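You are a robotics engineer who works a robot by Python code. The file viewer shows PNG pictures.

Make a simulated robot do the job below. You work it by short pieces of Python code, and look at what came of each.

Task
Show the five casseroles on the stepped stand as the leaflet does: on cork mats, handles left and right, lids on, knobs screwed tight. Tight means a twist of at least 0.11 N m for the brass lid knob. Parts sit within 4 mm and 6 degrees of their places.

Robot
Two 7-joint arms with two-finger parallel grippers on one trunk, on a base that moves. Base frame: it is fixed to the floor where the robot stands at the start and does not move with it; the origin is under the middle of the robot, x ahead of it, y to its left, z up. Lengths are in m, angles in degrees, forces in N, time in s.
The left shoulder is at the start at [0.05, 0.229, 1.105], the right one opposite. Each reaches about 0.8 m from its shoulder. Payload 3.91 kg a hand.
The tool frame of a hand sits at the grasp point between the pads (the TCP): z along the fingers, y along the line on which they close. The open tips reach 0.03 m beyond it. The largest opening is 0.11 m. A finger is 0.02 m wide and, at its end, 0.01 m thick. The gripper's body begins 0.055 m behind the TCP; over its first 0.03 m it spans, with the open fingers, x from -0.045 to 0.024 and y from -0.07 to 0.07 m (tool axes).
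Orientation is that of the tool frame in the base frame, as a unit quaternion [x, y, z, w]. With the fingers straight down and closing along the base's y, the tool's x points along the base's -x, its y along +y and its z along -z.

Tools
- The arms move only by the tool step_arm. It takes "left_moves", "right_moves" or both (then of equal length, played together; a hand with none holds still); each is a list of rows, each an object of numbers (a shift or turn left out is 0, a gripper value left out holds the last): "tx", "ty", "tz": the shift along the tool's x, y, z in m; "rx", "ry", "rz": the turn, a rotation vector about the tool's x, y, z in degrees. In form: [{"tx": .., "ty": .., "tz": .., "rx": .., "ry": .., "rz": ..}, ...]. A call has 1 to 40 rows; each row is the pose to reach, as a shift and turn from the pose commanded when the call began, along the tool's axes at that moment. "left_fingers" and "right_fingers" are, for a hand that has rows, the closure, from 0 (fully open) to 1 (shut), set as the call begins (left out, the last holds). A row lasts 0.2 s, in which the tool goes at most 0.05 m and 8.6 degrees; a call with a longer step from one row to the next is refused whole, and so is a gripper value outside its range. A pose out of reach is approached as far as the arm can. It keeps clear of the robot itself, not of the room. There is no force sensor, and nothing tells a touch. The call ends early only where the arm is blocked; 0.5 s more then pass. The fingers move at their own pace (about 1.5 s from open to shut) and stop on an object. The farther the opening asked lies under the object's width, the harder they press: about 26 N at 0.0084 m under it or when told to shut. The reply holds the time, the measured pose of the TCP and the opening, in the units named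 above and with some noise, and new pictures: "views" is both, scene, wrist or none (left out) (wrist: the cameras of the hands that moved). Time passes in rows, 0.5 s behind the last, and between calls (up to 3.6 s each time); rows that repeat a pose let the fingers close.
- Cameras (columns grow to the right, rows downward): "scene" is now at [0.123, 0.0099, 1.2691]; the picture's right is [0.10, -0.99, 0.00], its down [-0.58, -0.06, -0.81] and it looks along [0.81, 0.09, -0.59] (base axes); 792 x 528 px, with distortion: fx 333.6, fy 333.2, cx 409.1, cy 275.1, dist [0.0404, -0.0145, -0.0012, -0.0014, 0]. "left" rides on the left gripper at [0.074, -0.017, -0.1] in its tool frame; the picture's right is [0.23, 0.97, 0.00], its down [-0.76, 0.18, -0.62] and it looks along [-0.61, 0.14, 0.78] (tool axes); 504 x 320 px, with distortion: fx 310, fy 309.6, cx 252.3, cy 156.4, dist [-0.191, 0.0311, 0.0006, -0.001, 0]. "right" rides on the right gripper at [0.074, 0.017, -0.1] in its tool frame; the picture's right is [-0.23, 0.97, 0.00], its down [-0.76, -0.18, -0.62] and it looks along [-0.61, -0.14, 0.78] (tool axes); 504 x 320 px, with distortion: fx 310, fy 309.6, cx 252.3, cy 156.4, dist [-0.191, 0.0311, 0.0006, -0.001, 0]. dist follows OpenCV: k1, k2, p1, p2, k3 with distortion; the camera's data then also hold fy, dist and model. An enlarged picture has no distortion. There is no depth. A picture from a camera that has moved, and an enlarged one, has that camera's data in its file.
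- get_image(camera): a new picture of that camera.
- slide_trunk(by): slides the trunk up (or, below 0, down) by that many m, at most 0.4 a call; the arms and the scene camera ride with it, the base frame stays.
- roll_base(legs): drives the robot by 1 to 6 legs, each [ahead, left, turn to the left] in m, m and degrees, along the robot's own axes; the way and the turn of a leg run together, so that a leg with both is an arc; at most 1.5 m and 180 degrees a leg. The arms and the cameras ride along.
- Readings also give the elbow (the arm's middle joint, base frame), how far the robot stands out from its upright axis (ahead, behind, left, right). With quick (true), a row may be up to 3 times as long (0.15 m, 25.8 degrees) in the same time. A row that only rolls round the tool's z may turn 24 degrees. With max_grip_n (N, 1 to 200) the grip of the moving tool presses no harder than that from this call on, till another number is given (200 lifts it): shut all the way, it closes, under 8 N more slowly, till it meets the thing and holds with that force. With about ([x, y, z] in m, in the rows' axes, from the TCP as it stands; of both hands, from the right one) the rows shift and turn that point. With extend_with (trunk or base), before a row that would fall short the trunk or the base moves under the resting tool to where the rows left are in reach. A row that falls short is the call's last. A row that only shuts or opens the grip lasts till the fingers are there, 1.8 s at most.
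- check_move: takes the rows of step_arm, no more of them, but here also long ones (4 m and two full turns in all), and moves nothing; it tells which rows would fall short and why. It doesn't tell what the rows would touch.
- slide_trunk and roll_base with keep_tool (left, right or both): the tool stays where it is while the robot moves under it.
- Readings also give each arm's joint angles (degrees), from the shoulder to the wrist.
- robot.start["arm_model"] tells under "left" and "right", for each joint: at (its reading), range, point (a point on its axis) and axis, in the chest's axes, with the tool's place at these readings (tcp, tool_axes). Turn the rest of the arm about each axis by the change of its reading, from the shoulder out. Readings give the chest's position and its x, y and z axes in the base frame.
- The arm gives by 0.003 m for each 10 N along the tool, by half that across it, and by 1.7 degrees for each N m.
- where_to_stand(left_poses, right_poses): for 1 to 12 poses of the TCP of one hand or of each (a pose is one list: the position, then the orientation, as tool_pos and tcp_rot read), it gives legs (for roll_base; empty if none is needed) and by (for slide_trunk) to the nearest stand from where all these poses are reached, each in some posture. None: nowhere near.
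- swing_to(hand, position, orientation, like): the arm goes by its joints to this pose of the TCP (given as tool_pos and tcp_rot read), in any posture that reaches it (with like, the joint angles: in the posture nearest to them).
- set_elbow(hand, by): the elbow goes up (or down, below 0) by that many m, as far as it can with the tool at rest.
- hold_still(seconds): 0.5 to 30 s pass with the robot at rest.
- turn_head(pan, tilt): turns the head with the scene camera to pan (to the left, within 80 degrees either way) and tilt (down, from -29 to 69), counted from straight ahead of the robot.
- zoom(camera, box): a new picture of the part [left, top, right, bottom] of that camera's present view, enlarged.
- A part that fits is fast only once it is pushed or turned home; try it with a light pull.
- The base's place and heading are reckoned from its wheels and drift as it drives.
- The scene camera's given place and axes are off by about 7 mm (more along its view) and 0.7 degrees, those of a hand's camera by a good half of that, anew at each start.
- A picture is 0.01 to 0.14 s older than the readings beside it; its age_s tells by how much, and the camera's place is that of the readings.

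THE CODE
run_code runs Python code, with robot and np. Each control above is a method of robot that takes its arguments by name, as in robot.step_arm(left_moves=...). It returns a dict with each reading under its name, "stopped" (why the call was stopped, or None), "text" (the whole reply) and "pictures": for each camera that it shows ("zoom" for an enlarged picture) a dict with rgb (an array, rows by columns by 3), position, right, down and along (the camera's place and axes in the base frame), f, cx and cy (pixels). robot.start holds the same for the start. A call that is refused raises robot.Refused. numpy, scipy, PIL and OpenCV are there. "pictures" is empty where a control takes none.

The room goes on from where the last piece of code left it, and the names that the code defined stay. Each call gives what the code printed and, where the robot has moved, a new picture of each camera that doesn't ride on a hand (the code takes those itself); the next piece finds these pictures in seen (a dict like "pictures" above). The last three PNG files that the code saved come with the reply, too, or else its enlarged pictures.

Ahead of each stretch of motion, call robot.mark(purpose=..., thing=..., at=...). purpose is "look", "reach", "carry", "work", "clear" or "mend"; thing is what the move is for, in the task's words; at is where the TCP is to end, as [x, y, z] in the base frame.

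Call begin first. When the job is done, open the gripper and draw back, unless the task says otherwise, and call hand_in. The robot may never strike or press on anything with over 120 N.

Request:
begin()

```text
The code runs in /workdir/runs/start0.
t: 0.0
left_tool_pos: [0.5012, 0.1303, 1.1865]
left_tcp_rot: [0.0, 1.0, 0.0, 0.0]
left_gripper_width: 0.1101
left_joint angles: [118.0, 21.4, -84.7, 65.3, -71.4, 114.3, -130.8]
left_elbow: [0.3122, 0.3244, 1.2444]
right_tool_pos: [0.3639, -0.1996, 1.1669]
right_tcp_rot: [0.0, 1.0, 0.0, -0.001]
right_gripper_width: 0.1099
right_joint angles: [119.1, 46.6, -77.9, 104.9, -59.6, 115.2, -112.6]
right_elbow: [0.2465, -0.4408, 1.2173]
trunk travel left (down, up): [-0.325, 0.178]
robot x, y, heading: [-0.0038, 0.0026, 0.2]
stands out: [0.549, 0.295, 0.389, 0.507]
chest position: [0.0009, 0.0005, 1.106]
chest axes: [[1.0, 0.0, 0.0], [0.0, 1.0, 0.0], [0.0, 0.0, 1.0]]
head pan, tilt: [6.0, 35.8]
at 0 s; pictures: scene
```

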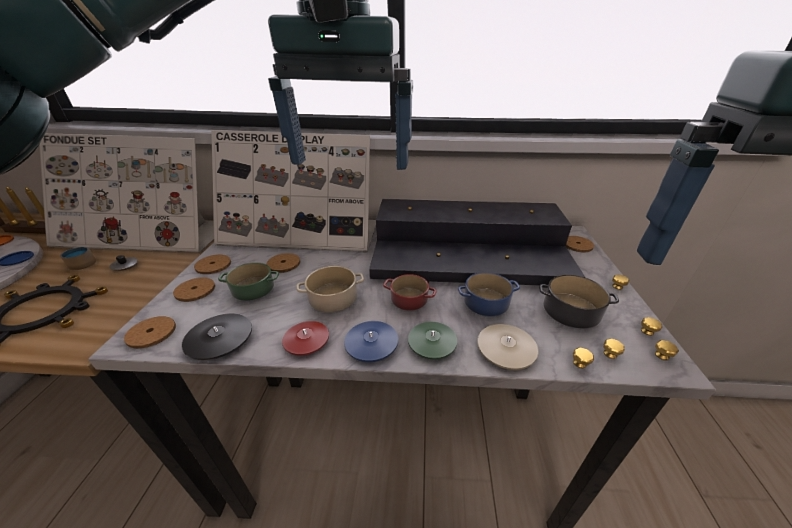

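```python
import cv2, os
from PIL import Image
print(robot.start.keys())
print(robot.start['arm_model'])
def save(name, rgb):
    Image.fromarray(np.asarray(rgb).astype(np.uint8)).save(name)
z=robot.zoom(camera='scene', box=[205,125,380,255])
print(z['pictures'].keys(), z['pictures']['zoom']['rgb'].shape, z['text'])
print({k:v for k,v in z['pictures']['zoom'].items() if k!='rgb'})
save('leaf.png', z['pictures']['zoom']['rgb'])
```

```text
dict_keys(['stopped', 'text', 't', 'left_tool_pos', 'left_tcp_rot', 'left_gripper_width', 'left_joint angles', 'left_elbow', 'right_tool_pos', 'right_tcp_rot', 'right_gripper_width', 'right_joint angles', 'right_elbow', 'trunk travel left (down, up)', 'robot x, y, heading', 'stands out', 'chest position', 'chest axes', 'head pan, tilt', 'pictures', 'arm_model'])
{'left': {'at': [118.04, 21.37, -84.66, 65.29, -71.39, 114.32, -130.77], 'range': [[-66.0, 170.0], [-23.0, 147.0], [-147.0, 147.0], [2.0, 144.0], [-164.0, 164.0], [-115.0, 115.0], [-172.0, 172.0]], 'point': [[0.05, 0.1646, 0.0], [0.05, 0.229, 0.0], [0.1264, 0.2629, 0.0407], [0.3103, 0.3234, 0.1408], [0.38, 0.2715, 0.1862], [0.5014, 0.1308, 0.2704], [0.5014, 0.1308, 0.2154]], 'axis': [[0.0, -1.0, 0.0], [-0.4701, 0.0, 0.8826], [-0.8219, -0.3644, -0.4378], [0.4981, -0.0867, -0.8628], [-0.5947, 0.69, -0.4127], [0.757, 0.6534, 0.0014], [-0.0016, -0.0003, 1.0]], 'slides': [False, False, False, False, False, False, False], 'tcp': [0.5017, 0.1308, 0.0804], 'tool_axes': [[-1.0, -0.0005, -0.0016], [-0.0005, 1.0, 0.0003], [0.0016, 0.0003, -1.0]]}, 'right': {'at': [119.09, 46.64, -77.87, 104.87, -59.57, 115.16, -112.59], 'range': [[-66.0, 170.0], [-23.0, 147.0], [-147.0, 147.0], [2.0, 144.0], [-164.0, 164.0], [-115.0, 115.0], [-172.0, 172.0]], 'point': [[0.05, -0.1646, 0.0], [0.05, -0.229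, 0.0], [0.1058, -0.2966, 0.031], [0.2464, -0.4409, 0.1141], [0.294, -0.3714, 0.1641], [0.3649, -0.2009, 0.251], [0.3649, -0.2009, 0.196]], 'axis': [[0.0, -1.0, 0.0], [0.4862, 0.0, -0.8739], [0.6, -0.727, 0.3338], [-0.6088, -0.1443, 0.7801], [0.3475, 0.8354, 0.4258], [-0.9233, 0.3842, -0.0002], [0.0005, 0.0005, -1.0]], 'slides': [False, False, False, False, False, False, False], 'tcp': [0.365, -0.2008, 0.061], 'tool_axes': [[-1.0, 0.0001, -0.0005], [0.0001, 1.0, 0.0005], [0.0005, 0.0005, -1.0]]}}
dict_keys(['zoom']) (524, 792, 3) 4.05 times; it has an f, cx and cy of its own
{'position': array([0.123 , 0.0099, 1.2691]), 'right': array([ 0.1049, -0.9945,  0.    ]), 'down': array([-0.5819, -0.0614, -0.811 ]), 'along': array([ 0.8065,  0.0851, -0.5851]), 'f': 1352.4, 'cx': 861.5, 'cy': 603.5, 'age_s': 0.122}
at 0 s; pictures: leaf.png
```

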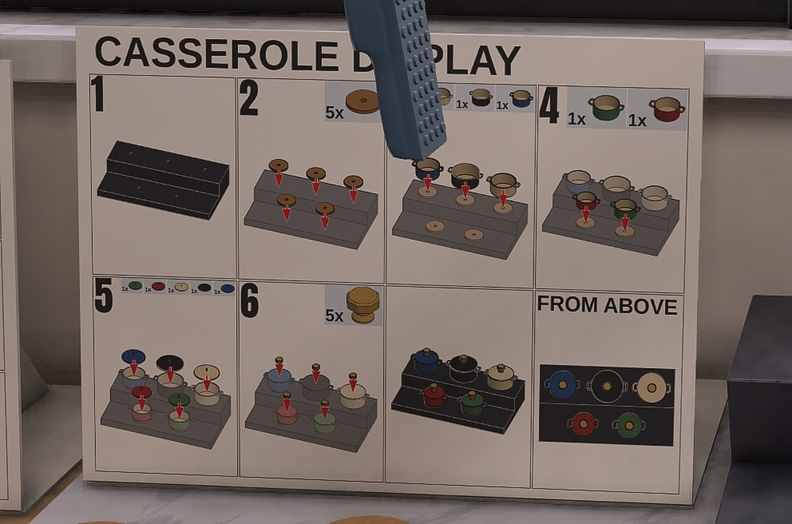

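```python
def zoom(box, name, cam='scene'):
    z=robot.zoom(camera=cam, box=box)['pictures']['zoom']
    save(name, z['rgb']); return z
z1=zoom([285,190,375,250],'a.png')
z2=zoom([210,190,300,250],'b.png')
z3=zoom([285,135,375,195],'c.png')
```

```text
at 0 s; pictures: a.png, b.png, c.png
```

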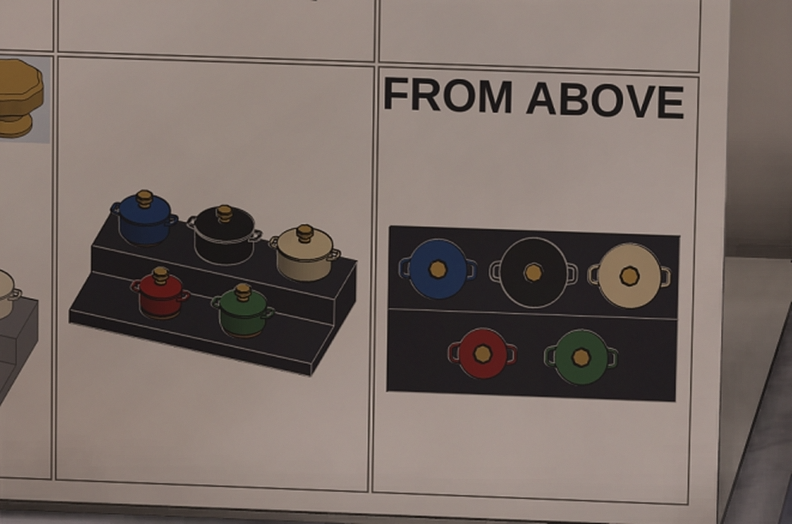

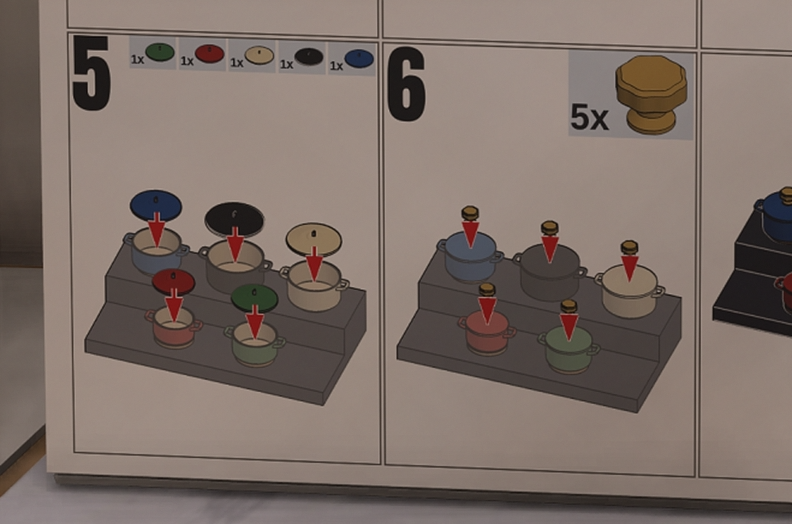

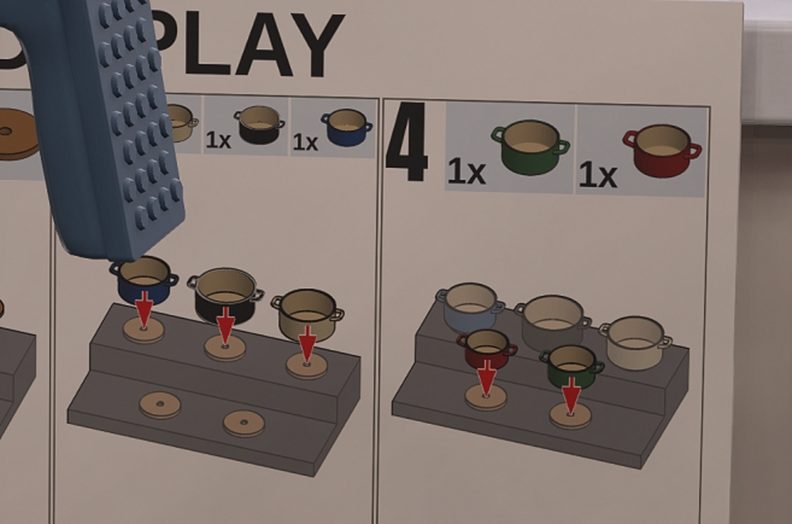

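```python
zA=zoom([110,230,320,370],'a.png')
zB=zoom([280,250,480,382],'b.png')
zC=zoom([480,240,700,386],'c.png')
```

```text
at 0 s; pictures: a.png, b.png, c.png
```

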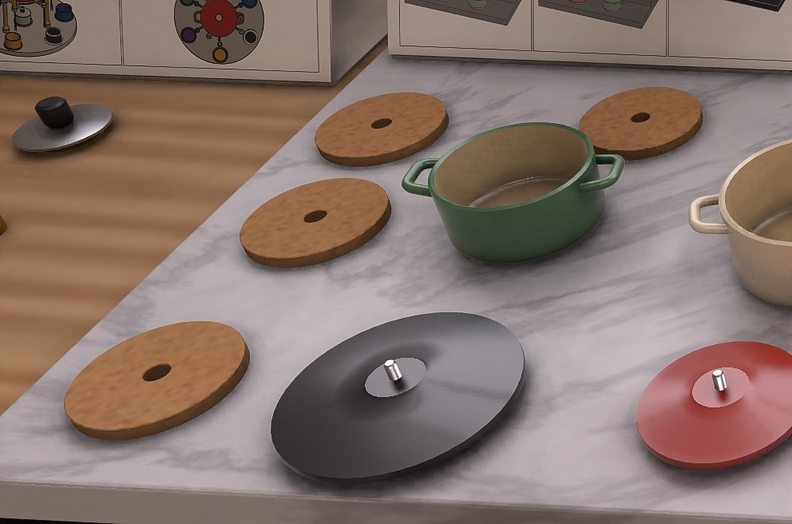

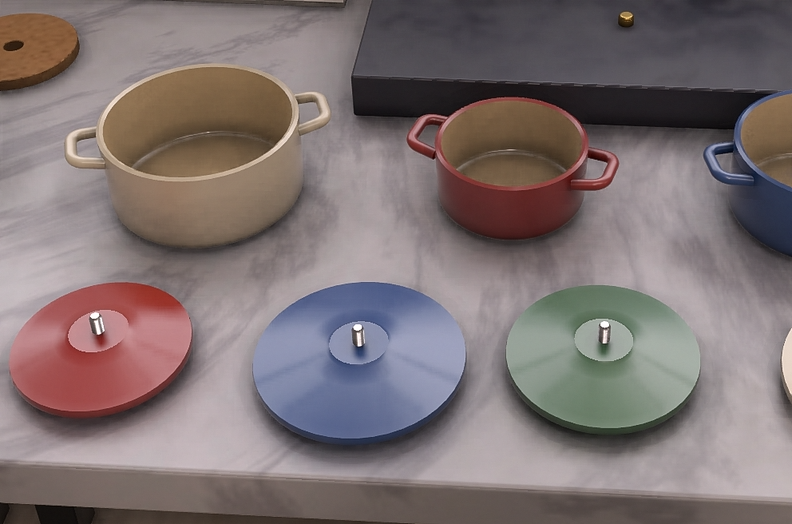

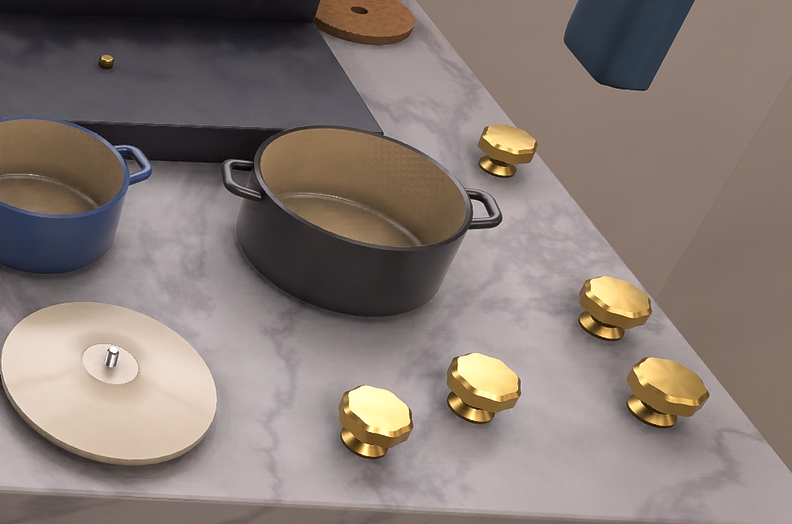

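```python
zD=zoom([360,180,610,300],'a.png')
L0=robot.get_image(camera='left')['pictures']['left']
R0=robot.get_image(camera='right')['pictures']['right']
save('b.png',L0['rgb']); save('c.png',R0['rgb'])
S0=robot.start['pictures']['scene']
for p in (S0,L0,R0): print({k:v for k,v in p.items() if k!='rgb'})
```

```text
{'position': array([0.123 , 0.0099, 1.2691]), 'right': array([ 0.1049, -0.9945,  0.    ]), 'down': array([-0.5819, -0.0614, -0.811 ]), 'along': array([ 0.8065,  0.0851, -0.5851]), 'f': 333.6, 'cx': 409.1, 'cy': 275.1, 'fy': 333.2, 'dist': array([ 0.0404, -0.0145, -0.0012, -0.0014,  0.    ]), 'model': 'radial', 'age_s': 0.122}
{'position': array([0.4275, 0.1149, 1.2851]), 'right': array([-2.274e-01,  9.738e-01, -8.000e-04]), 'down': array([0.7605, 0.1781, 0.6245]), 'along': array([ 0.6082,  0.1414, -0.781 ]), 'f': 310.0, 'cx': 252.3, 'cy': 156.4, 'fy': 309.6, 'dist': array([-0.191 ,  0.0311,  0.0006, -0.001 ,  0.    ]), 'model': 'radial', 'age_s': 0.101}
{'position': array([ 0.2903, -0.184 ,  1.2657]), 'right': array([0.2272, 0.9738, 0.0019]), 'down': array([ 0.7616, -0.1789,  0.623 ]), 'along': array([ 0.6069, -0.14  , -0.7823]), 'f': 310.0, 'cx': 252.3, 'cy': 156.4, 'fy': 309.6, 'dist': array([-0.191 ,  0.0311,  0.0006, -0.001 ,  0.    ]), 'model': 'radial', 'age_s': 0.109}
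at 0 s; pictures: a.png, b.png, c.png
```

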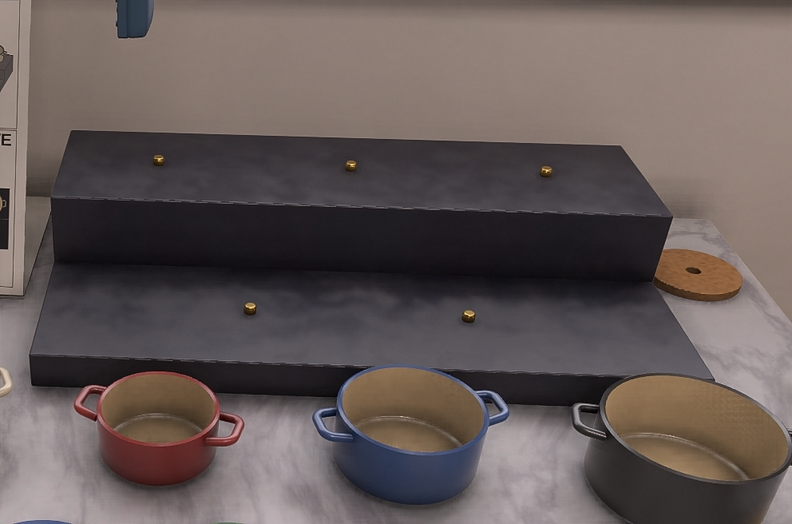

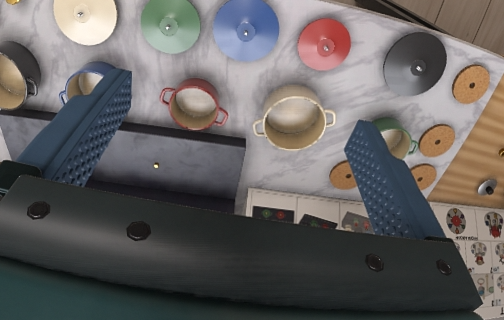

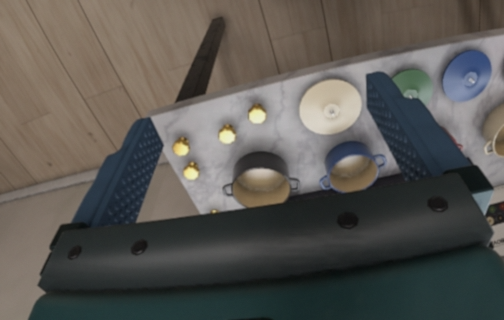

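```python
from scipy.spatial.transform import Rotation as Rot
from scipy.optimize import least_squares
np.set_printoptions(precision=4, suppress=True, linewidth=160)
def Rc(p): return np.array([p['right'],p['down'],p['along']]).T
def Kof(p): return np.array([[p['f'],0,p['cx']],[0,p.get('fy',p['f']),p['cy']],[0,0,1.]])
def norm_xy(p,uv):
    uv=np.asarray(uv,float).reshape(-1,1,2)
    d=np.asarray(p.get('dist',np.zeros(5)),float)
    return cv2.undistortPointsIter(uv,Kof(p),d,None,None,(cv2.TERM_CRITERIA_COUNT|cv2.TERM_CRITERIA_EPS,50,1e-9)).reshape(-1,2)
def ray(p,uv):
    n=norm_xy(p,uv); d=np.c_[n,np.ones(len(n))]@Rc(p).T
    return d/np.linalg.norm(d,axis=1,keepdims=True)
def onz(p,uv,z):
    d=ray(p,uv); o=np.asarray(p['position'])
    r=o+d*((z-o[2])/d[:,2:3])
    return r[0] if len(r)==1 else r
def proj(p,P):
    P=np.asarray(P,float).reshape(-1,3); q=(P-p['position'])@np.linalg.inv(Rc(p)).T
    d=np.asarray(p.get('dist',np.zeros(5)),float)
    return cv2.projectPoints(q,np.zeros(3),np.zeros(3),Kof(p),d)[0].reshape(-1,2)
def tri(obs):
    A=np.zeros((3,3)); b=np.zeros(3); L=[]
    for p,uv in obs:
        d=ray(p,uv)[0]; M=np.eye(3)-np.outer(d,d); A+=M; b+=M@p['position']; L.append((M,p['position']))
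    X=np.linalg.solve(A,b)
    return X,np.array([np.linalg.norm(M@(X-o)) for M,o in L])
for n,s,l,r in [('red',(305,330),(326,46),None),('blue',(370,334),(246,28),(472,78)),('green',(432,333),(170,30),None),('cream',(508,339),(82,12),(332,110)),('blk',(218,326),(421,66),None),('peg',(439,255),(157,165),None)]:
    o=[(S0,s),(L0,l)]+([(R0,r)] if r else [])
    print(n,tri(o))
l1=zoom([130,0,380,160],'a.png','left'); l2=zoom([330,10,504,200],'b.png','left'); r1=zoom([150,60,400,220],'c.png','right')
```

```text
red (array([0.5548, 0.2586, 0.8116]), array([0.0042, 0.0042]))
blue (array([0.5506, 0.1328, 0.8244]), array([0.0069, 0.003 , 0.0048]))
green (array([0.5909, 0.0158, 0.7913]), array([0.002, 0.002]))
cream (array([ 0.5697, -0.1178,  0.8196]), array([0.0081, 0.0042, 0.0062]))
blk (array([0.5367, 0.4172, 0.8264]), array([0.0066, 0.0066]))
peg (array([0.8842, 0.0107, 0.7887]), array([0.0013, 0.0013]))
at 0 s; pictures: a.png, b.png, c.png
```

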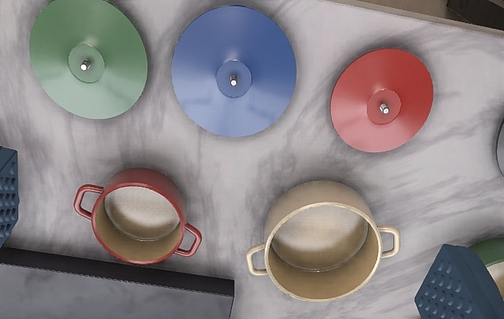

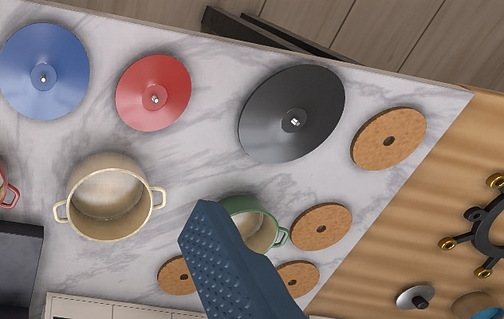

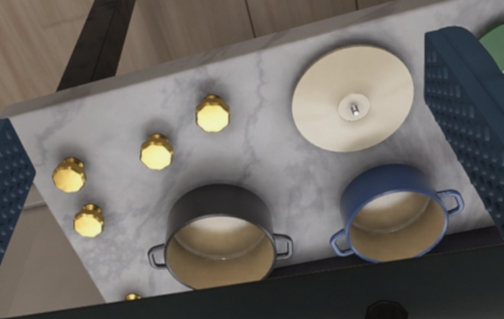

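```python
for n,s,l in [('m1',(157,372),(389,141)),('m2',(315,216),(321,228)),('m3',(381,123),(294,280)),('m4',(640,117),(183,277))]:
    print(n,tri([(zA,s),(l2,l)]))
for n,s,l in [('red',(96,315),(385,109)),('blue',(358,327),(233,82)),('green',(604,325),(85,67))]:
    print(n,tri([(zB,s),(l1,l)]))
print('cream',tri([(zC,(113,349)),(r1,(356,114))]))
for n,s,l in [('k1',(377,409),(212,118)),('k2',(485,375),(156,157)),('k3',(669,379),(68,179)),('k4',(617,296),(88,224))]:
    print(n,tri([(zC,s),(r1,l)]))
print('corner L',tri([(S0,(90,359)),(l2,(474,93))]))
print('corner R',tri([(S0,(715,389)),(R0,(147,110))]))
```

```text
m1 (array([0.5455, 0.5701, 0.7918]), array([0.0046, 0.0046]))
m2 (array([0.6834, 0.5716, 0.7901]), array([0.0048, 0.0048]))
m3 (array([0.7799, 0.5862, 0.7954]), array([0.0061, 0.0061]))
m4 (array([0.831 , 0.4264, 0.7759]), array([0.0042, 0.0042]))
red (array([0.5593, 0.262 , 0.8082]), array([0.0041, 0.0041]))
blue (array([0.5682, 0.1338, 0.8039]), array([0.003, 0.003]))
green (array([0.5849, 0.0142, 0.801 ]), array([0.002, 0.002]))
cream (array([ 0.5603, -0.1184,  0.8373]), array([0.0076, 0.0076]))
k1 (array([ 0.5411, -0.2395,  0.8294]), array([0.0077, 0.0077]))
k2 (array([ 0.5693, -0.2985,  0.8294]), array([0.0081, 0.0081]))
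k3 (array([ 0.576 , -0.3867,  0.8285]), array([0.0078, 0.0078]))
k4 (array([ 0.6296, -0.3855,  0.8332]), array([0.0078, 0.0078]))
corner L (array([0.4729, 0.6305, 0.7852]), array([0.0045, 0.0045]))
corner R (array([ 0.489 , -0.4115,  0.8301]), array([0.0058, 0.0058]))
at 0 s; pictures: none, as the robot has not moved
```

```python
import time
t0=time.time()
for i in range(4):
    r=robot.get_image(camera='left'); p=r['pictures']['left']
    print(p['position'],p['along'],[ (k,r[k]) for k in r if k not in('pictures','text')][:6])
print(time.time()-t0)
print(r['text'])
zt=0.785
for n,uv,z in [('pegF1',(250,308),zt+.035),('pegF2',(469,315),zt+.035),('pegB1',(159,159),zt+.095),('pegB2',(351,165),zt+.095),('pegB3',(546,171),zt+.095),('m5',(693,271),zt+.008),('FL bottom',(31,386),zt),('FL top',(30,354),zt+.025),('FR top',(713,378),zt+.025)]:
    print(n,onz(zD,uv,z))
print(onz(S0,[(90,359),(715,389)],zt))
```

```text
[0.4275 0.1149 1.2851] [ 0.6082  0.1414 -0.781 ] [('stopped', None), ('taken', '')]
[0.4275 0.1149 1.2851] [ 0.6082  0.1414 -0.781 ] [('stopped', None), ('taken', '')]
[0.4275 0.1149 1.2851] [ 0.6082  0.1414 -0.781 ] [('stopped', None), ('taken', '')]
[0.4275 0.1149 1.2851] [ 0.6082  0.1414 -0.781 ] [('stopped', None), ('taken', '')]
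1.5735845565795898
taken
pegF1 [0.837  0.0112 0.82  ]
pegF2 [ 0.8447 -0.1588  0.82  ]
pegB1 [0.9745 0.0976 0.88  ]
pegB2 [ 0.9796 -0.0671  0.88  ]
pegB3 [ 0.9849 -0.2308  0.88  ]
m5 [ 0.9818 -0.3746  0.793 ]
FL bottom [0.7636 0.1739 0.785 ]
FL top [0.7704 0.1743 0.81  ]
FR top [ 0.7926 -0.3289  0.81  ]
[[ 0.4719  0.6236  0.785 ]
 [ 0.5213 -0.4584  0.785 ]]
at 0 s; pictures: none, as the robot has not moved
```

```python
import pickle
VIEWS=[]   # list of dict(cam, tiles, full, tag)
def tiles(cam, boxes):
    return [robot.zoom(camera=cam, box=[int(x) for x in b])['pictures']['zoom'] for b in boxes]
def grid(x0,y0,x1,y1,w,h,ov=0.15):
    nx=max(1,int(np.ceil((x1-x0-w)/(w*(1-ov))))+1); ny=max(1,int(np.ceil((y1-y0-h)/(h*(1-ov))))+1)
    return [[x,y,x+w,y+h] for y in np.linspace(y0,y1-h,ny) for x in np.linspace(x0,x1-w,nx)]
V0s=dict(cam='scene',full=S0,tiles=tiles('scene',grid(80,185,720,400,165,110)),tag='start')
V0l=dict(cam='left',full=L0,tiles=tiles('left',grid(0,0,504,220,126,80)),tag='start')
V0r=dict(cam='right',full=R0,tiles=tiles('right',grid(140,30,504,220,126,80)),tag='start')
VIEWS+= [V0s,V0l,V0r]
print([len(v['tiles']) for v in VIEWS], V0l['tiles'][0]['rgb'].shape, {k:v for k,v in V0l['tiles'][0].items() if k!='rgb'})
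robot.mark(purpose='look', thing='room between the base and the table', at=[0.5012,0.1303,1.1865])
r=robot.turn_head(pan=0,tilt=66)
print(r['text']); S1=r['pictures']['scene']; print({k:v for k,v in S1.items() if k!='rgb'})
```

```text
[15, 20, 12] (319, 504, 3) {'position': array([0.4275, 0.1149, 1.2851]), 'right': array([-0.2274,  0.9738, -0.0008]), 'down': array([0.7605, 0.1781, 0.6245]), 'along': array([ 0.6082,  0.1414, -0.781 ]), 'f': 829.0, 'cx': 856.7, 'cy': 533.2, 'age_s': 0.101}
t: 1.4
left_tool_pos: [0.5012, 0.1304, 1.1865]
left_tcp_rot: [0.0, 1.0, 0.0, 0.0]
left_gripper_width: 0.1101
left_joint angles: [118.0, 21.4, -84.7, 65.3, -71.4, 114.3, -130.8]
left_elbow: [0.3122, 0.3244, 1.2444]
right_tool_pos: [0.3639, -0.1996, 1.1669]
right_tcp_rot: [0.0, 1.0, 0.0, -0.001]
right_gripper_width: 0.1099
right_joint angles: [119.1, 46.6, -77.9, 104.9, -59.6, 115.2, -112.6]
right_elbow: [0.2465, -0.4408, 1.2173]
trunk travel left (down, up): [-0.325, 0.178]
robot x, y, heading: [-0.0038, 0.0026, 0.2]
stands out: [0.549, 0.295, 0.389, 0.507]
chest position: [0.0009, 0.0005, 1.106]
chest axes: [[1.0, 0.0, 0.0], [0.0, 1.0, 0.0], [0.0, 0.0, 1.0]]
head pan, tilt: [0.0, 66.0]
{'position': array([ 0.092 , -0.    ,  1.2267]), 'right': array([-0.0002, -1.    ,  0.    ]), 'down': array([-0.9139,  0.0002, -0.4059]), 'along': array([ 0.4059, -0.0001, -0.9139]), 'f': 333.6, 'cx': 409.1, 'cy': 275.1, 'fy': 333.2, 'dist': array([ 0.0404, -0.0145, -0.0012, -0.0014,  0.    ]), 'model': 'radial', 'age_s': 0.105}
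at 1 s; pictures: scene, 063_zoom.png, 064_zoom.png, 065_zoom.png
```

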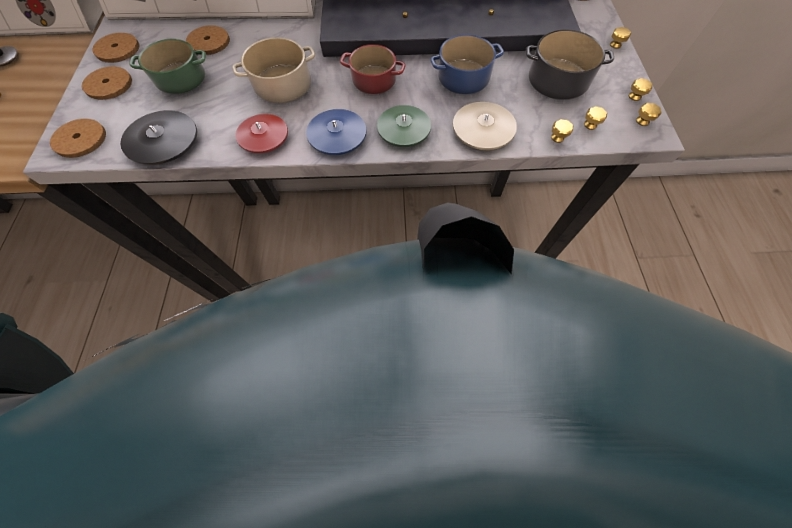

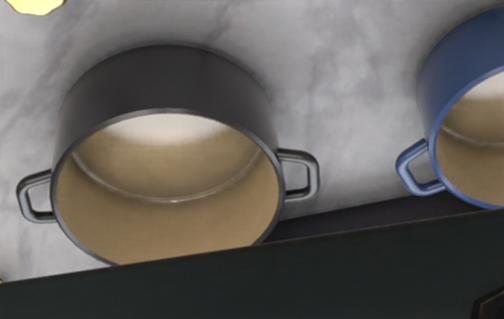

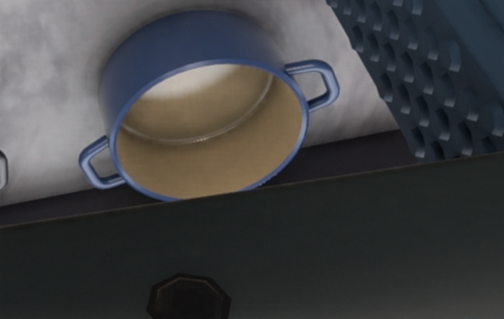

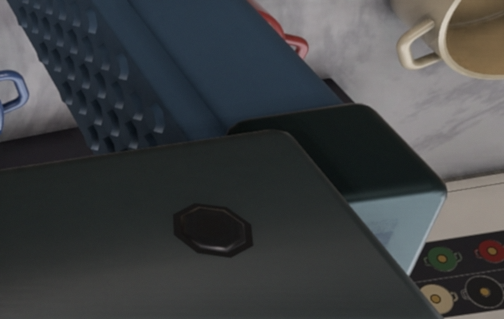

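```python
V1s=dict(cam='scene',full=S1,tiles=tiles('scene',grid(20,0,690,180,165,110)),tag='down')
VIEWS.append(V1s)
print('legs',onz(S0,[(245,517),(256,512),(215,516),(296,387),(522,398)],0.0))
print('leg R', onz(S0,[(622,400),(667,402)],0.74), onz(S1,[(600,168),(637,165)],0.74))
print('leg L', onz(S0,[(140,375),(181,377)],0.74))
dn=[0,1,0,0]
for P in ([0.98,0.1,1.0],[0.98,-0.07,1.0],[0.98,-0.23,1.0],[1.2,0.1,0.9]):
    for h in ('left_poses','right_poses'):
        try:
            r=robot.where_to_stand(**{h:[P+dn]}); print(P,h,r['text'])
        except Exception as e: print(e)
save('a.png',np.zeros((8,8,3)));save('b.png',np.zeros((8,8,3)));save('c.png',np.zeros((8,8,3)))
```

```text
legs [[ 0.4965  0.577   0.    ]
 [ 0.5129  0.5487  0.    ]
 [ 0.4902  0.6735  0.    ]
 [ 0.9796  0.6014  0.    ]
 [ 1.0271 -0.3812  0.    ]]
leg R [[ 0.5158 -0.3271  0.74  ]
 [ 0.5206 -0.403   0.74  ]] [[ 0.5228 -0.3503  0.74  ]
 [ 0.5288 -0.4185  0.74  ]]
leg L [[0.4782 0.5563 0.74  ]
 [0.4811 0.4779 0.74  ]]
[0.98, 0.1, 1.0] left_poses legs: [[0.3, 0.0, 0.0], [0.0, 0.0, -90.0]]
by: 0.0
[0.98, 0.1, 1.0] right_poses legs: [[0.3, 0.0, 0.0], [0.0, 0.0, 90.0]]
by: 0.0
[0.98, -0.07, 1.0] left_poses legs: [[0.3, -0.15, 0.0], [0.0, 0.0, -60.0]]
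by: -0.1
[0.98, -0.07, 1.0] right_poses legs: [[0.3, 0.0, 0.0], [0.0, 0.0, 90.0]]
by: 0.0
[0.98, -0.23, 1.0] left_poses legs: [[0.3, -0.075, 0.0], [0.0, 0.0, -90.0]]
by: 0.0
[0.98, -0.23, 1.0] right_poses legs: [[0.3, -0.075, 0.0], [0.0, 0.0, 30.0]]
by: 0.0
[1.2, 0.1, 0.9] left_poses legs: None
by: None
[1.2, 0.1, 0.9] right_poses legs: None
by: None
at 1 s; pictures: scene, a.png, b.png, c.png
```

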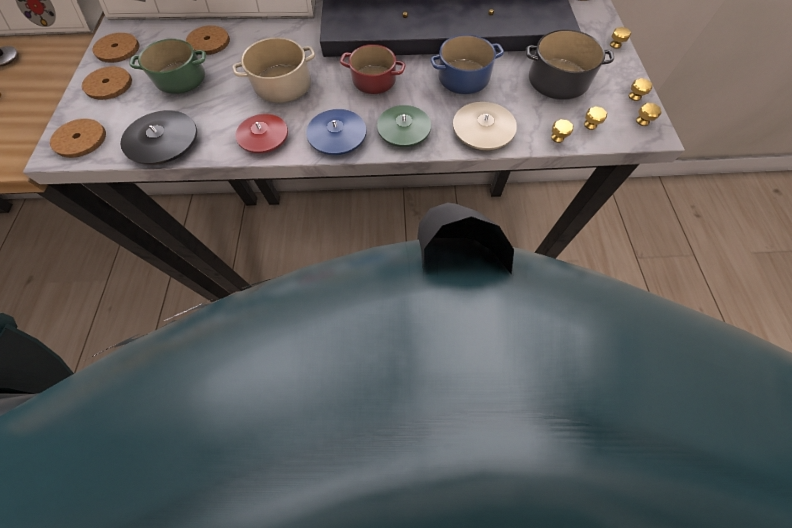

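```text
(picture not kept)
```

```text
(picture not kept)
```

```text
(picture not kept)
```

```python
for P in ([-1.2,0.1,0.9],[-1.5,0.1,0.9],[0,1.5,0.9],[1.05,0.1,0.9],[1.1,0.1,0.9],[1.15,0.1,0.9],[1.1,-0.9,0.9],[1.3,-1.0,0.9]):
    r=robot.where_to_stand(left_poses=[P+dn]); print(P,r['text'].replace('\n',' '))
for poses in ([[0.98,0.1,1.0],[0.55,0.57,0.82]],[[0.98,-0.07,0.92],[0.55,0.57,0.82]]):
    r=robot.where_to_stand(left_poses=[P+dn for P in poses]); print(poses,r['text'].replace('\n',' '))
r=robot.where_to_stand(left_poses=[[0.98,0.1,1.0]+dn],right_poses=[[0.98,-0.23,1.0]+dn]); print(r['text'])
r=robot.where_to_stand(left_poses=[[0.9,0.1,1.0]+dn],right_poses=[[0.9,-0.23,1.0]+dn]); print(r['text'])
AM=robot.start['arm_model']
def fk(h,q,full=False):
    m=AM[h]; T=np.eye(4); pts=[]; axs=[]
    for i in range(7):
        a=np.array(m['axis'][i]); a/=np.linalg.norm(a); p=np.array(m['point'][i])
        pts.append(T[:3,:3]@p+T[:3,3]); axs.append(T[:3,:3]@a)
        R=Rot.from_rotvec(a*np.radians(q[i]-m['at'][i])).as_matrix()
        M=np.eye(4); M[:3,:3]=R; M[:3,3]=p-R@p; T=T@M
    P=T[:3,:3]@np.array(m['tcp'])+T[:3,3]; R=T[:3,:3]@np.array(m['tool_axes']).T
    return (P,R,np.array(pts),np.array(axs)) if full else (P,R)
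for h in ('left','right'):
    P,R,pts,axs=fk(h,[0,0,0,0,0,0,0],True); print(h,P,'\n',R,'\n',pts,'\n',axs)
```

```text
[-1.2, 0.1, 0.9] legs: [[-0.975, 0.3, 0.0], [0.0, 0.0, 15.0]] by: 0.0
[-1.5, 0.1, 0.9] legs: [[-1.2, 0.3, 0.0], [0.0, 0.0, 30.0]] by: 0.0
[0, 1.5, 0.9] legs: [[0.0, 0.825, 0.0]] by: 0.0
[1.05, 0.1, 0.9] legs: [[0.3, 0.15, 0.0], [0.0, 0.0, -90.0]] by: 0.0
[1.1, 0.1, 0.9] legs: [[0.3, 0.15, 0.0], [0.0, 0.0, -90.0]] by: 0.0
[1.15, 0.1, 0.9] legs: None by: None
[1.1, -0.9, 0.9] legs: [[0.75, -0.75, 0.0]] by: 0.0
[1.3, -1.0, 0.9] legs: [[0.825, -0.9, 0.0], [0.0, 0.0, -15.0]] by: 0.0
[[0.98, 0.1, 1.0], [0.55, 0.57, 0.82]] legs: [[0.3, 0.15, 0.0], [0.0, 0.0, -90.0]] by: 0.0
[[0.98, -0.07, 0.92], [0.55, 0.57, 0.82]] legs: [[0.3, 0.15, 0.0], [0.0, 0.0, -90.0]] by: 0.0
legs: None
by: None
legs: [[0.3, -0.075, 0.0]]
by: 0.1
left [ 0.0503  0.229  -0.8   ] 
 [[-1.     -0.0001  0.0002]
 [-0.0001  1.      0.    ]
 [-0.0002  0.     -1.    ]] 
 [[ 0.05    0.1646  0.    ]
 [ 0.05    0.229   0.    ]
 [ 0.05    0.229  -0.093 ]
 [ 0.0701  0.2291 -0.31  ]
 [ 0.0501  0.229  -0.406 ]
 [ 0.0501  0.2289 -0.61  ]
 [ 0.0502  0.229  -0.665 ]] 
 [[ 0.     -1.      0.    ]
 [ 1.      0.      0.    ]
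 [-0.     -0.      1.    ]
 [ 0.0001 -1.     -0.0001]
 [-0.0001 -0.0001  1.    ]
 [ 0.0001 -1.     -0.    ]
 [-0.0002 -0.      1.    ]]
right [ 0.0501 -0.229  -0.8   ] 
 [[-1.      0.      0.0002]
 [ 0.      1.      0.0001]
 [-0.0002  0.0001 -1.    ]] 
 [[ 0.05   -0.1646  0.    ]
 [ 0.05   -0.229   0.    ]
 [ 0.05   -0.229  -0.093 ]
 [ 0.07   -0.229  -0.31  ]
 [ 0.05   -0.229  -0.4059]
 [ 0.05   -0.229  -0.61  ]
 [ 0.0501 -0.2291 -0.665 ]] 
 [[ 0.     -1.      0.    ]
 [-1.      0.      0.    ]
 [-0.      0.0001 -1.    ]
 [ 0.     -1.     -0.0001]
 [ 0.0001  0.     -1.    ]
 [ 0.     -1.     -0.    ]
 [ 0.0002  0.0001 -1.    ]]
at 1 s; pictures: scene
```

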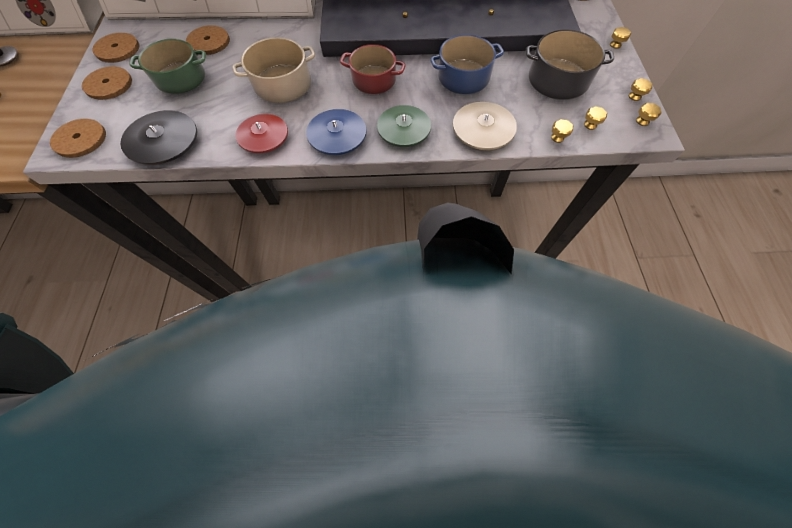

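```python
def mosaic(v,f=None):
    T=v['tiles']
    if f is None: f=float(np.median([t['f'] for t in T]))
    b=np.array([[(0-t['cx'])/t['f'],(0-t['cy'])/t['f'],(t['rgb'].shape[1]-1-t['cx'])/t['f'],(t['rgb'].shape[0]-1-t['cy'])/t['f']] for t in T])
    x0,y0=b[:,0].min(),b[:,1].min(); x1,y1=b[:,2].max(),b[:,3].max()
    W,H=int((x1-x0)*f)+1,int((y1-y0)*f)+1; cx,cy=-x0*f,-y0*f
    acc=np.zeros((H,W,3),np.float32); ws=np.zeros((H,W),np.float32)
    for t in T:
        s=f/t['f']; M=np.array([[s,0,cx-s*t['cx']],[0,s,cy-s*t['cy']]])
        h,w=t['rgb'].shape[:2]
        wt=np.minimum.outer(np.minimum(np.arange(h),np.arange(h)[::-1]),np.minimum(np.arange(w),np.arange(w)[::-1])).astype(np.float32)
        wi=cv2.warpAffine(wt,M,(W,H)); im=cv2.warpAffine(t['rgb'].astype(np.float32),M,(W,H),flags=cv2.INTER_CUBIC,borderMode=cv2.BORDER_REPLICATE)
        acc+=im*wi[...,None]; ws+=wi
    img=np.clip(acc/np.maximum(ws,1e-6)[...,None],0,255).astype(np.uint8)
    t=T[0]
    v['m']=dict(rgb=img,mask=ws>0.5,f=f,cx=cx,cy=cy,position=np.array(t['position']),right=np.array(t['right']),down=np.array(t['down']),along=np.array(t['along']),cam=v['cam'])
    return v['m']
CAL={'scene':np.zeros(6),'left':np.zeros(6),'right':np.zeros(6)}
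def ortho_R(R):
    U,_,Vt=np.linalg.svd(R); return U@Vt
def corr(p,cam=None,d=None):
    if d is None: d=CAL[cam or p['cam']]
    R=ortho_R(Rc(p)); R2=R@Rot.from_rotvec(d[:3]).as_matrix()
    q=dict(p); q['position']=np.asarray(p['position'])+R@d[3:]; q['right'],q['down'],q['along']=R2.T
    return q
def topview(p,z,xr,yr,res=0.0005):
    xs=np.arange(xr[1],xr[0],-res); ys=np.arange(yr[1],yr[0],-res)
    X,Y=np.meshgrid(xs,ys,indexing='ij')
    P=np.c_[X.ravel(),Y.ravel(),np.full(X.size,z)]
    q=(P-p['position'])@Rc(p); 
    if 'dist' in p: uv=proj(p,P)
    else: uv=np.c_[q[:,0]/q[:,2]*p['f']+p['cx'],q[:,1]/q[:,2]*p['f']+p['cy']]
    uv[q[:,2]<0.01]=-10
    uv=uv.reshape(X.shape+(2,)).astype(np.float32)
    return cv2.remap(p['rgb'],uv[...,0],uv[...,1],cv2.INTER_LINEAR),uv
for v in VIEWS: print(mosaic(v)['rgb'].shape, v['m']['f'])
ims=[topview(v['m'],0.79,(0.44,1.1),(-0.5,0.68),0.001)[0] for v in VIEWS]
save('a.png',ims[0]);save('b.png',ims[1]);save('c.png',ims[2])
```

```text
(1024, 3013, 3) 1593.2
(960, 2182, 3) 1051.2
(878, 1575, 3) 1120.8
(863, 3182, 3) 1618.1
at 1 s; pictures: a.png, b.png, c.png
```

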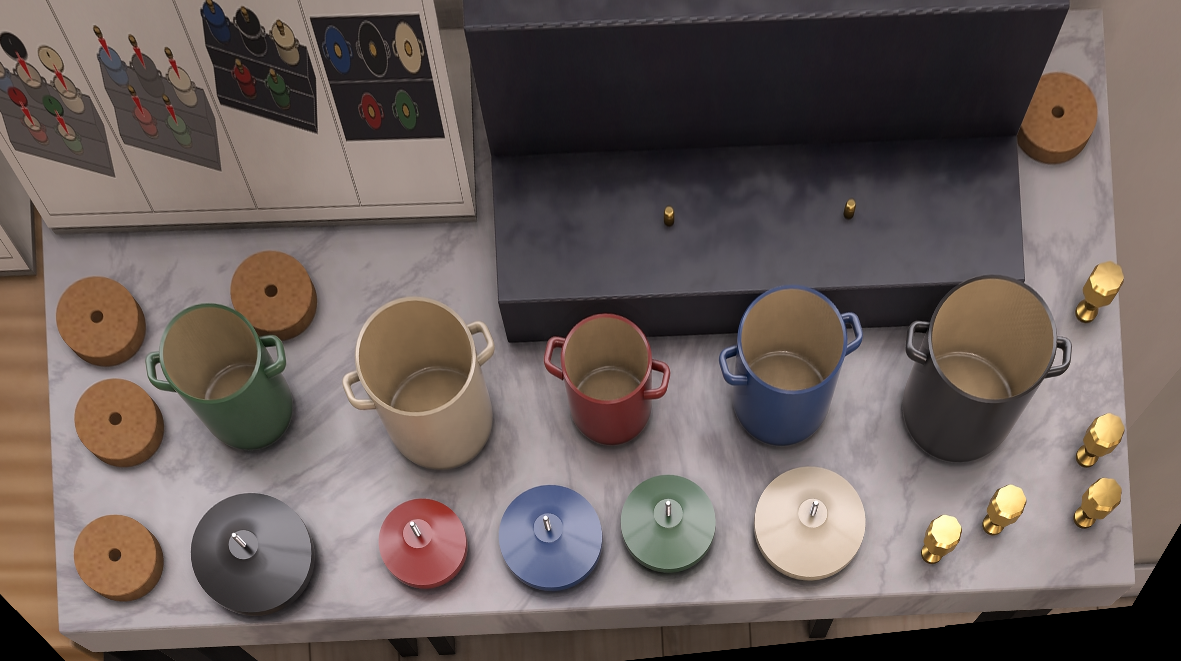

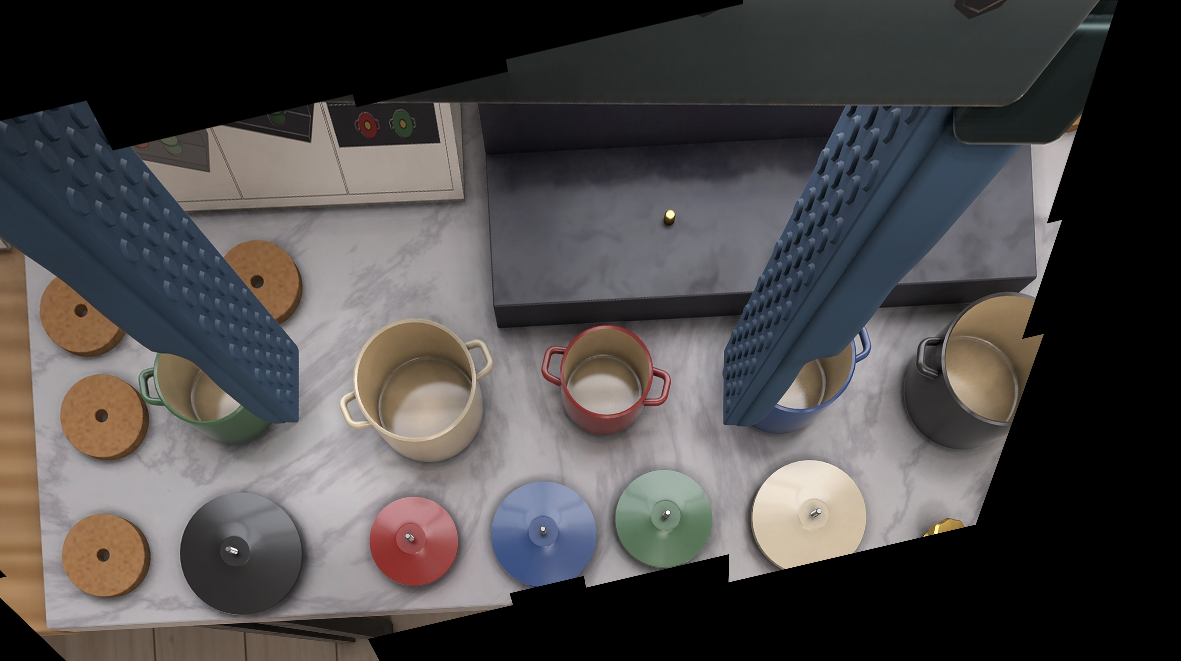

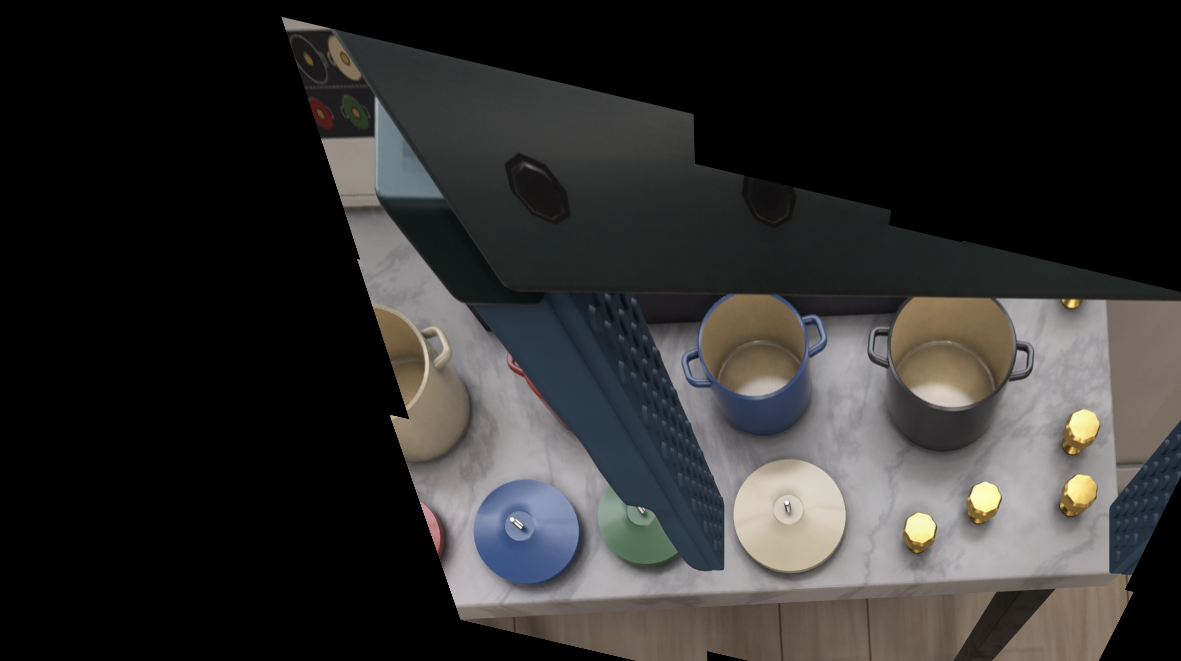

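```python
ZT=0.79
def marble_mask(img):
    f=cv2.GaussianBlur(img,(0,0),1.5).astype(np.float32); mx=f.max(2); mn=f.min(2)
    m=((mx-mn)/(mx+1)<0.16)&(mx>85)&(f[...,2]>=f[...,1]-3)
    return m
def hp(img,s1=1.2,s2=8):
    g=np.log(img.astype(np.float32).mean(2)+8)
    return cv2.GaussianBlur(g,(0,0),s1)-cv2.GaussianBlur(g,(0,0),s2)
TABLE_POLY=np.array([[0.48,0.60],[0.86,0.61],[0.87,0.19],[0.745,0.185],[0.765,-0.35],[0.95,-0.345],[0.95,-0.41],[0.53,-0.43]])
def inpoly(X,poly=None):
    from matplotlib.path import Path
    return Path(poly).contains_points(X)
def plane_matches(va,vb,z,xr=(0.44,1.1),yr=(-0.5,0.68),res=0.0007,hw=22,srch=40,step=14,thr=0.75,getp=None):
    getp=getp or (lambda v:corr(v['m']))
    pa,pb=getp(va),getp(vb)
    A,ua=topview(pa,z,xr,yr,res); B,ub=topview(pb,z,xr,yr,res)
    ma=cv2.erode(marble_mask(A).astype(np.uint8),np.ones((2*hw+9,2*hw+9),np.uint8))>0
    mb=cv2.erode(marble_mask(B).astype(np.uint8),np.ones((2*hw+5,2*hw+5),np.uint8))>0
    ga,gb=hp(A),hp(B); H,W=ga.shape; out=[]
    poly=(np.c_[(yr[1]-TABLE_POLY[:,1])/res,(xr[1]-TABLE_POLY[:,0])/res]).astype(np.int32)
    pm=np.zeros((H,W),np.uint8); cv2.fillPoly(pm,[poly],1)
    for i in range(hw+srch,H-hw-srch,step):
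        for j in range(hw+srch,W-hw-srch,step):
            if not(ma[i,j] and pm[i,j]): continue
            t=ga[i-hw:i+hw+1,j-hw:j+hw+1]
            if t.std()<0.006: continue
            c=cv2.matchTemplate(gb[i-hw-srch:i+hw+srch+1,j-hw-srch:j+hw+srch+1],t,cv2.TM_CCOEFF_NORMED)
            _,mv,_,(x,y)=cv2.minMaxLoc(c)
            if mv<thr or not(0<x<2*srch and 0<y<2*srch): continue
            ii,jj=i+y-srch,j+x-srch
            if not mb[ii,jj]: continue
            g=np.array([c[y,x+1]-c[y,x-1],c[y+1,x]-c[y-1,x]])/2
            hxy=(c[y+1,x+1]+c[y-1,x-1]-c[y+1,x-1]-c[y-1,x+1])/4
            Hs=np.array([[c[y,x+1]+c[y,x-1]-2*mv,hxy],[hxy,c[y+1,x]+c[y-1,x]-2*mv]])
            if np.linalg.eigvalsh(Hs).max()>-0.008: continue
            d=-np.linalg.solve(Hs,g)
            if np.abs(d).max()>1: continue
            Pb=[xr[1]-(ii+d[1])*res,yr[1]-(jj+d[0])*res,z]; Pa=[xr[1]-i*res,yr[1]-j*res,z]
            qa=(np.array(Pa)-pa['position'])@Rc(pa); qb=(np.array(Pb)-pb['position'])@Rc(pb)
            out.append([qa[0]/qa[2],qa[1]/qa[2],qb[0]/qb[2],qb[1]/qb[2],Pa[0],Pa[1],Pb[0]-Pa[0],Pb[1]-Pa[1],mv])
    return np.array(out).reshape(-1,9)
PM={}
for a in range(4):
    for b in range(a+1,4):
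        PM[a,b]=plane_matches(VIEWS[a],VIEWS[b],ZT,srch=55); print(a,b,len(PM[a,b]), np.median(PM[a,b][:,6:],0) if len(PM[a,b]) else '')
```

```text
0 1 214 [0.0119 0.012  0.9208]
0 2 135 [0.0111 0.0153 0.9306]
0 3 378 [-0.0016 -0.0039  0.9603]
1 2 82 [-0.0027  0.0143  0.8868]
1 3 211 [-0.0139 -0.0133  0.9088]
2 3 136 [-0.0124 -0.0208  0.9231]
at 1 s; pictures: none, as the robot has not moved
```

```python
def hit(p,n,z):
    d=np.c_[n,np.ones(len(n))]@Rc(p).T
    return p['position']+d*((z-p['position'][2])/d[:,2:3])
PRI={'scene':np.r_[[np.radians(0.7)/1.4]*3,0.004,0.004,0.007],'left':np.r_[[np.radians(0.4)/1.4]*3,0.0025,0.0025,0.004],'right':np.r_[[np.radians(0.4)/1.4]*3,0.0025,0.0025,0.004]}
CAMS=['scene','left','right']
def ba0():
    nv=len(VIEWS)
    def unpack(x): return {c:x[6*i:6*i+6] for i,c in enumerate(CAMS)},x[18],x[19:].reshape(nv,6)
    def res(x,sep=False):
        cal,z,jit=unpack(x); P=[corr(v['m'],d=cal[v['cam']]+jit[i]) for i,v in enumerate(VIEWS)]
        r=[]
        for (a,b),M in PM.items():
            if len(M)==0: continue
            e=(hit(P[a],M[:,:2],z)-hit(P[b],M[:,2:4],z))[:,:2]/0.0005
            if sep: print(a,b,len(M),np.median(np.abs(e),0)*0.5)
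            n=np.linalg.norm(e,axis=1,keepdims=True); e=e*np.sqrt(np.log1p(n**2)/np.maximum(n**2,1e-12))
            r.append(e.ravel()*0.5)
        for c in CAMS: r.append(cal[c]/PRI[c])
        r.append((jit/np.r_[[0.0007]*3,[0.0003]*3]).ravel())
        return np.concatenate(r)
    x=np.r_[np.concatenate([CAL[c] for c in CAMS]),ZT,np.zeros(6*nv)]
    s=least_squares(res,x,x_scale=0.001); res(s.x,True)
    cov=np.linalg.inv(s.jac.T@s.jac); sd=np.sqrt(np.diag(cov))
    cal,z,jit=unpack(s.x)
    for i,c in enumerate(CAMS): print(c,np.degrees(cal[c][:3]),cal[c][3:]*1000,'sd',np.degrees(sd[6*i:6*i+3]),sd[6*i+3:6*i+6]*1000)
    print('z',z,sd[18]); print(jit*1000)
    return cal,z,jit
CAL,ZT,JIT=ba0()
```

```text
0 1 214 [0.2115 0.1509]
0 2 135 [0.1425 0.1353]
0 3 378 [0.1128 0.0838]
1 2 82 [0.314  0.1137]
1 3 211 [0.1989 0.1348]
2 3 136 [0.2133 0.1238]
scene [ 0.3856 -0.1634 -0.5611] [-8.2629 -7.1169 -3.2206] sd [0.0877 0.0718 0.0802] [1.7233 0.7953 1.0301]
left [ 0.2852  0.2968 -0.1626] [-0.488  -0.5063 -1.6977] sd [0.1573 0.082  0.0979] [1.7207 1.8317 1.9647]
right [-0.3867 -0.4199 -0.3729] [-1.867   1.2439 -8.8078] sd [0.1342 0.0904 0.0938] [1.7128 1.4727 1.5027]
z 0.80214088175258 0.003360314993851581
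[[ 0.0345  0.3176 -0.0045  0.0007  0.1075 -0.0936]
 [ 0.0981  0.1021 -0.0559 -0.007  -0.0073 -0.0095]
 [-0.133  -0.1444 -0.1282 -0.0269  0.0179 -0.0495]
 [ 0.0093 -0.3356 -0.0586 -0.0472 -0.1473  0.0878]]
at 1 s; pictures: none, as the robot has not moved
```

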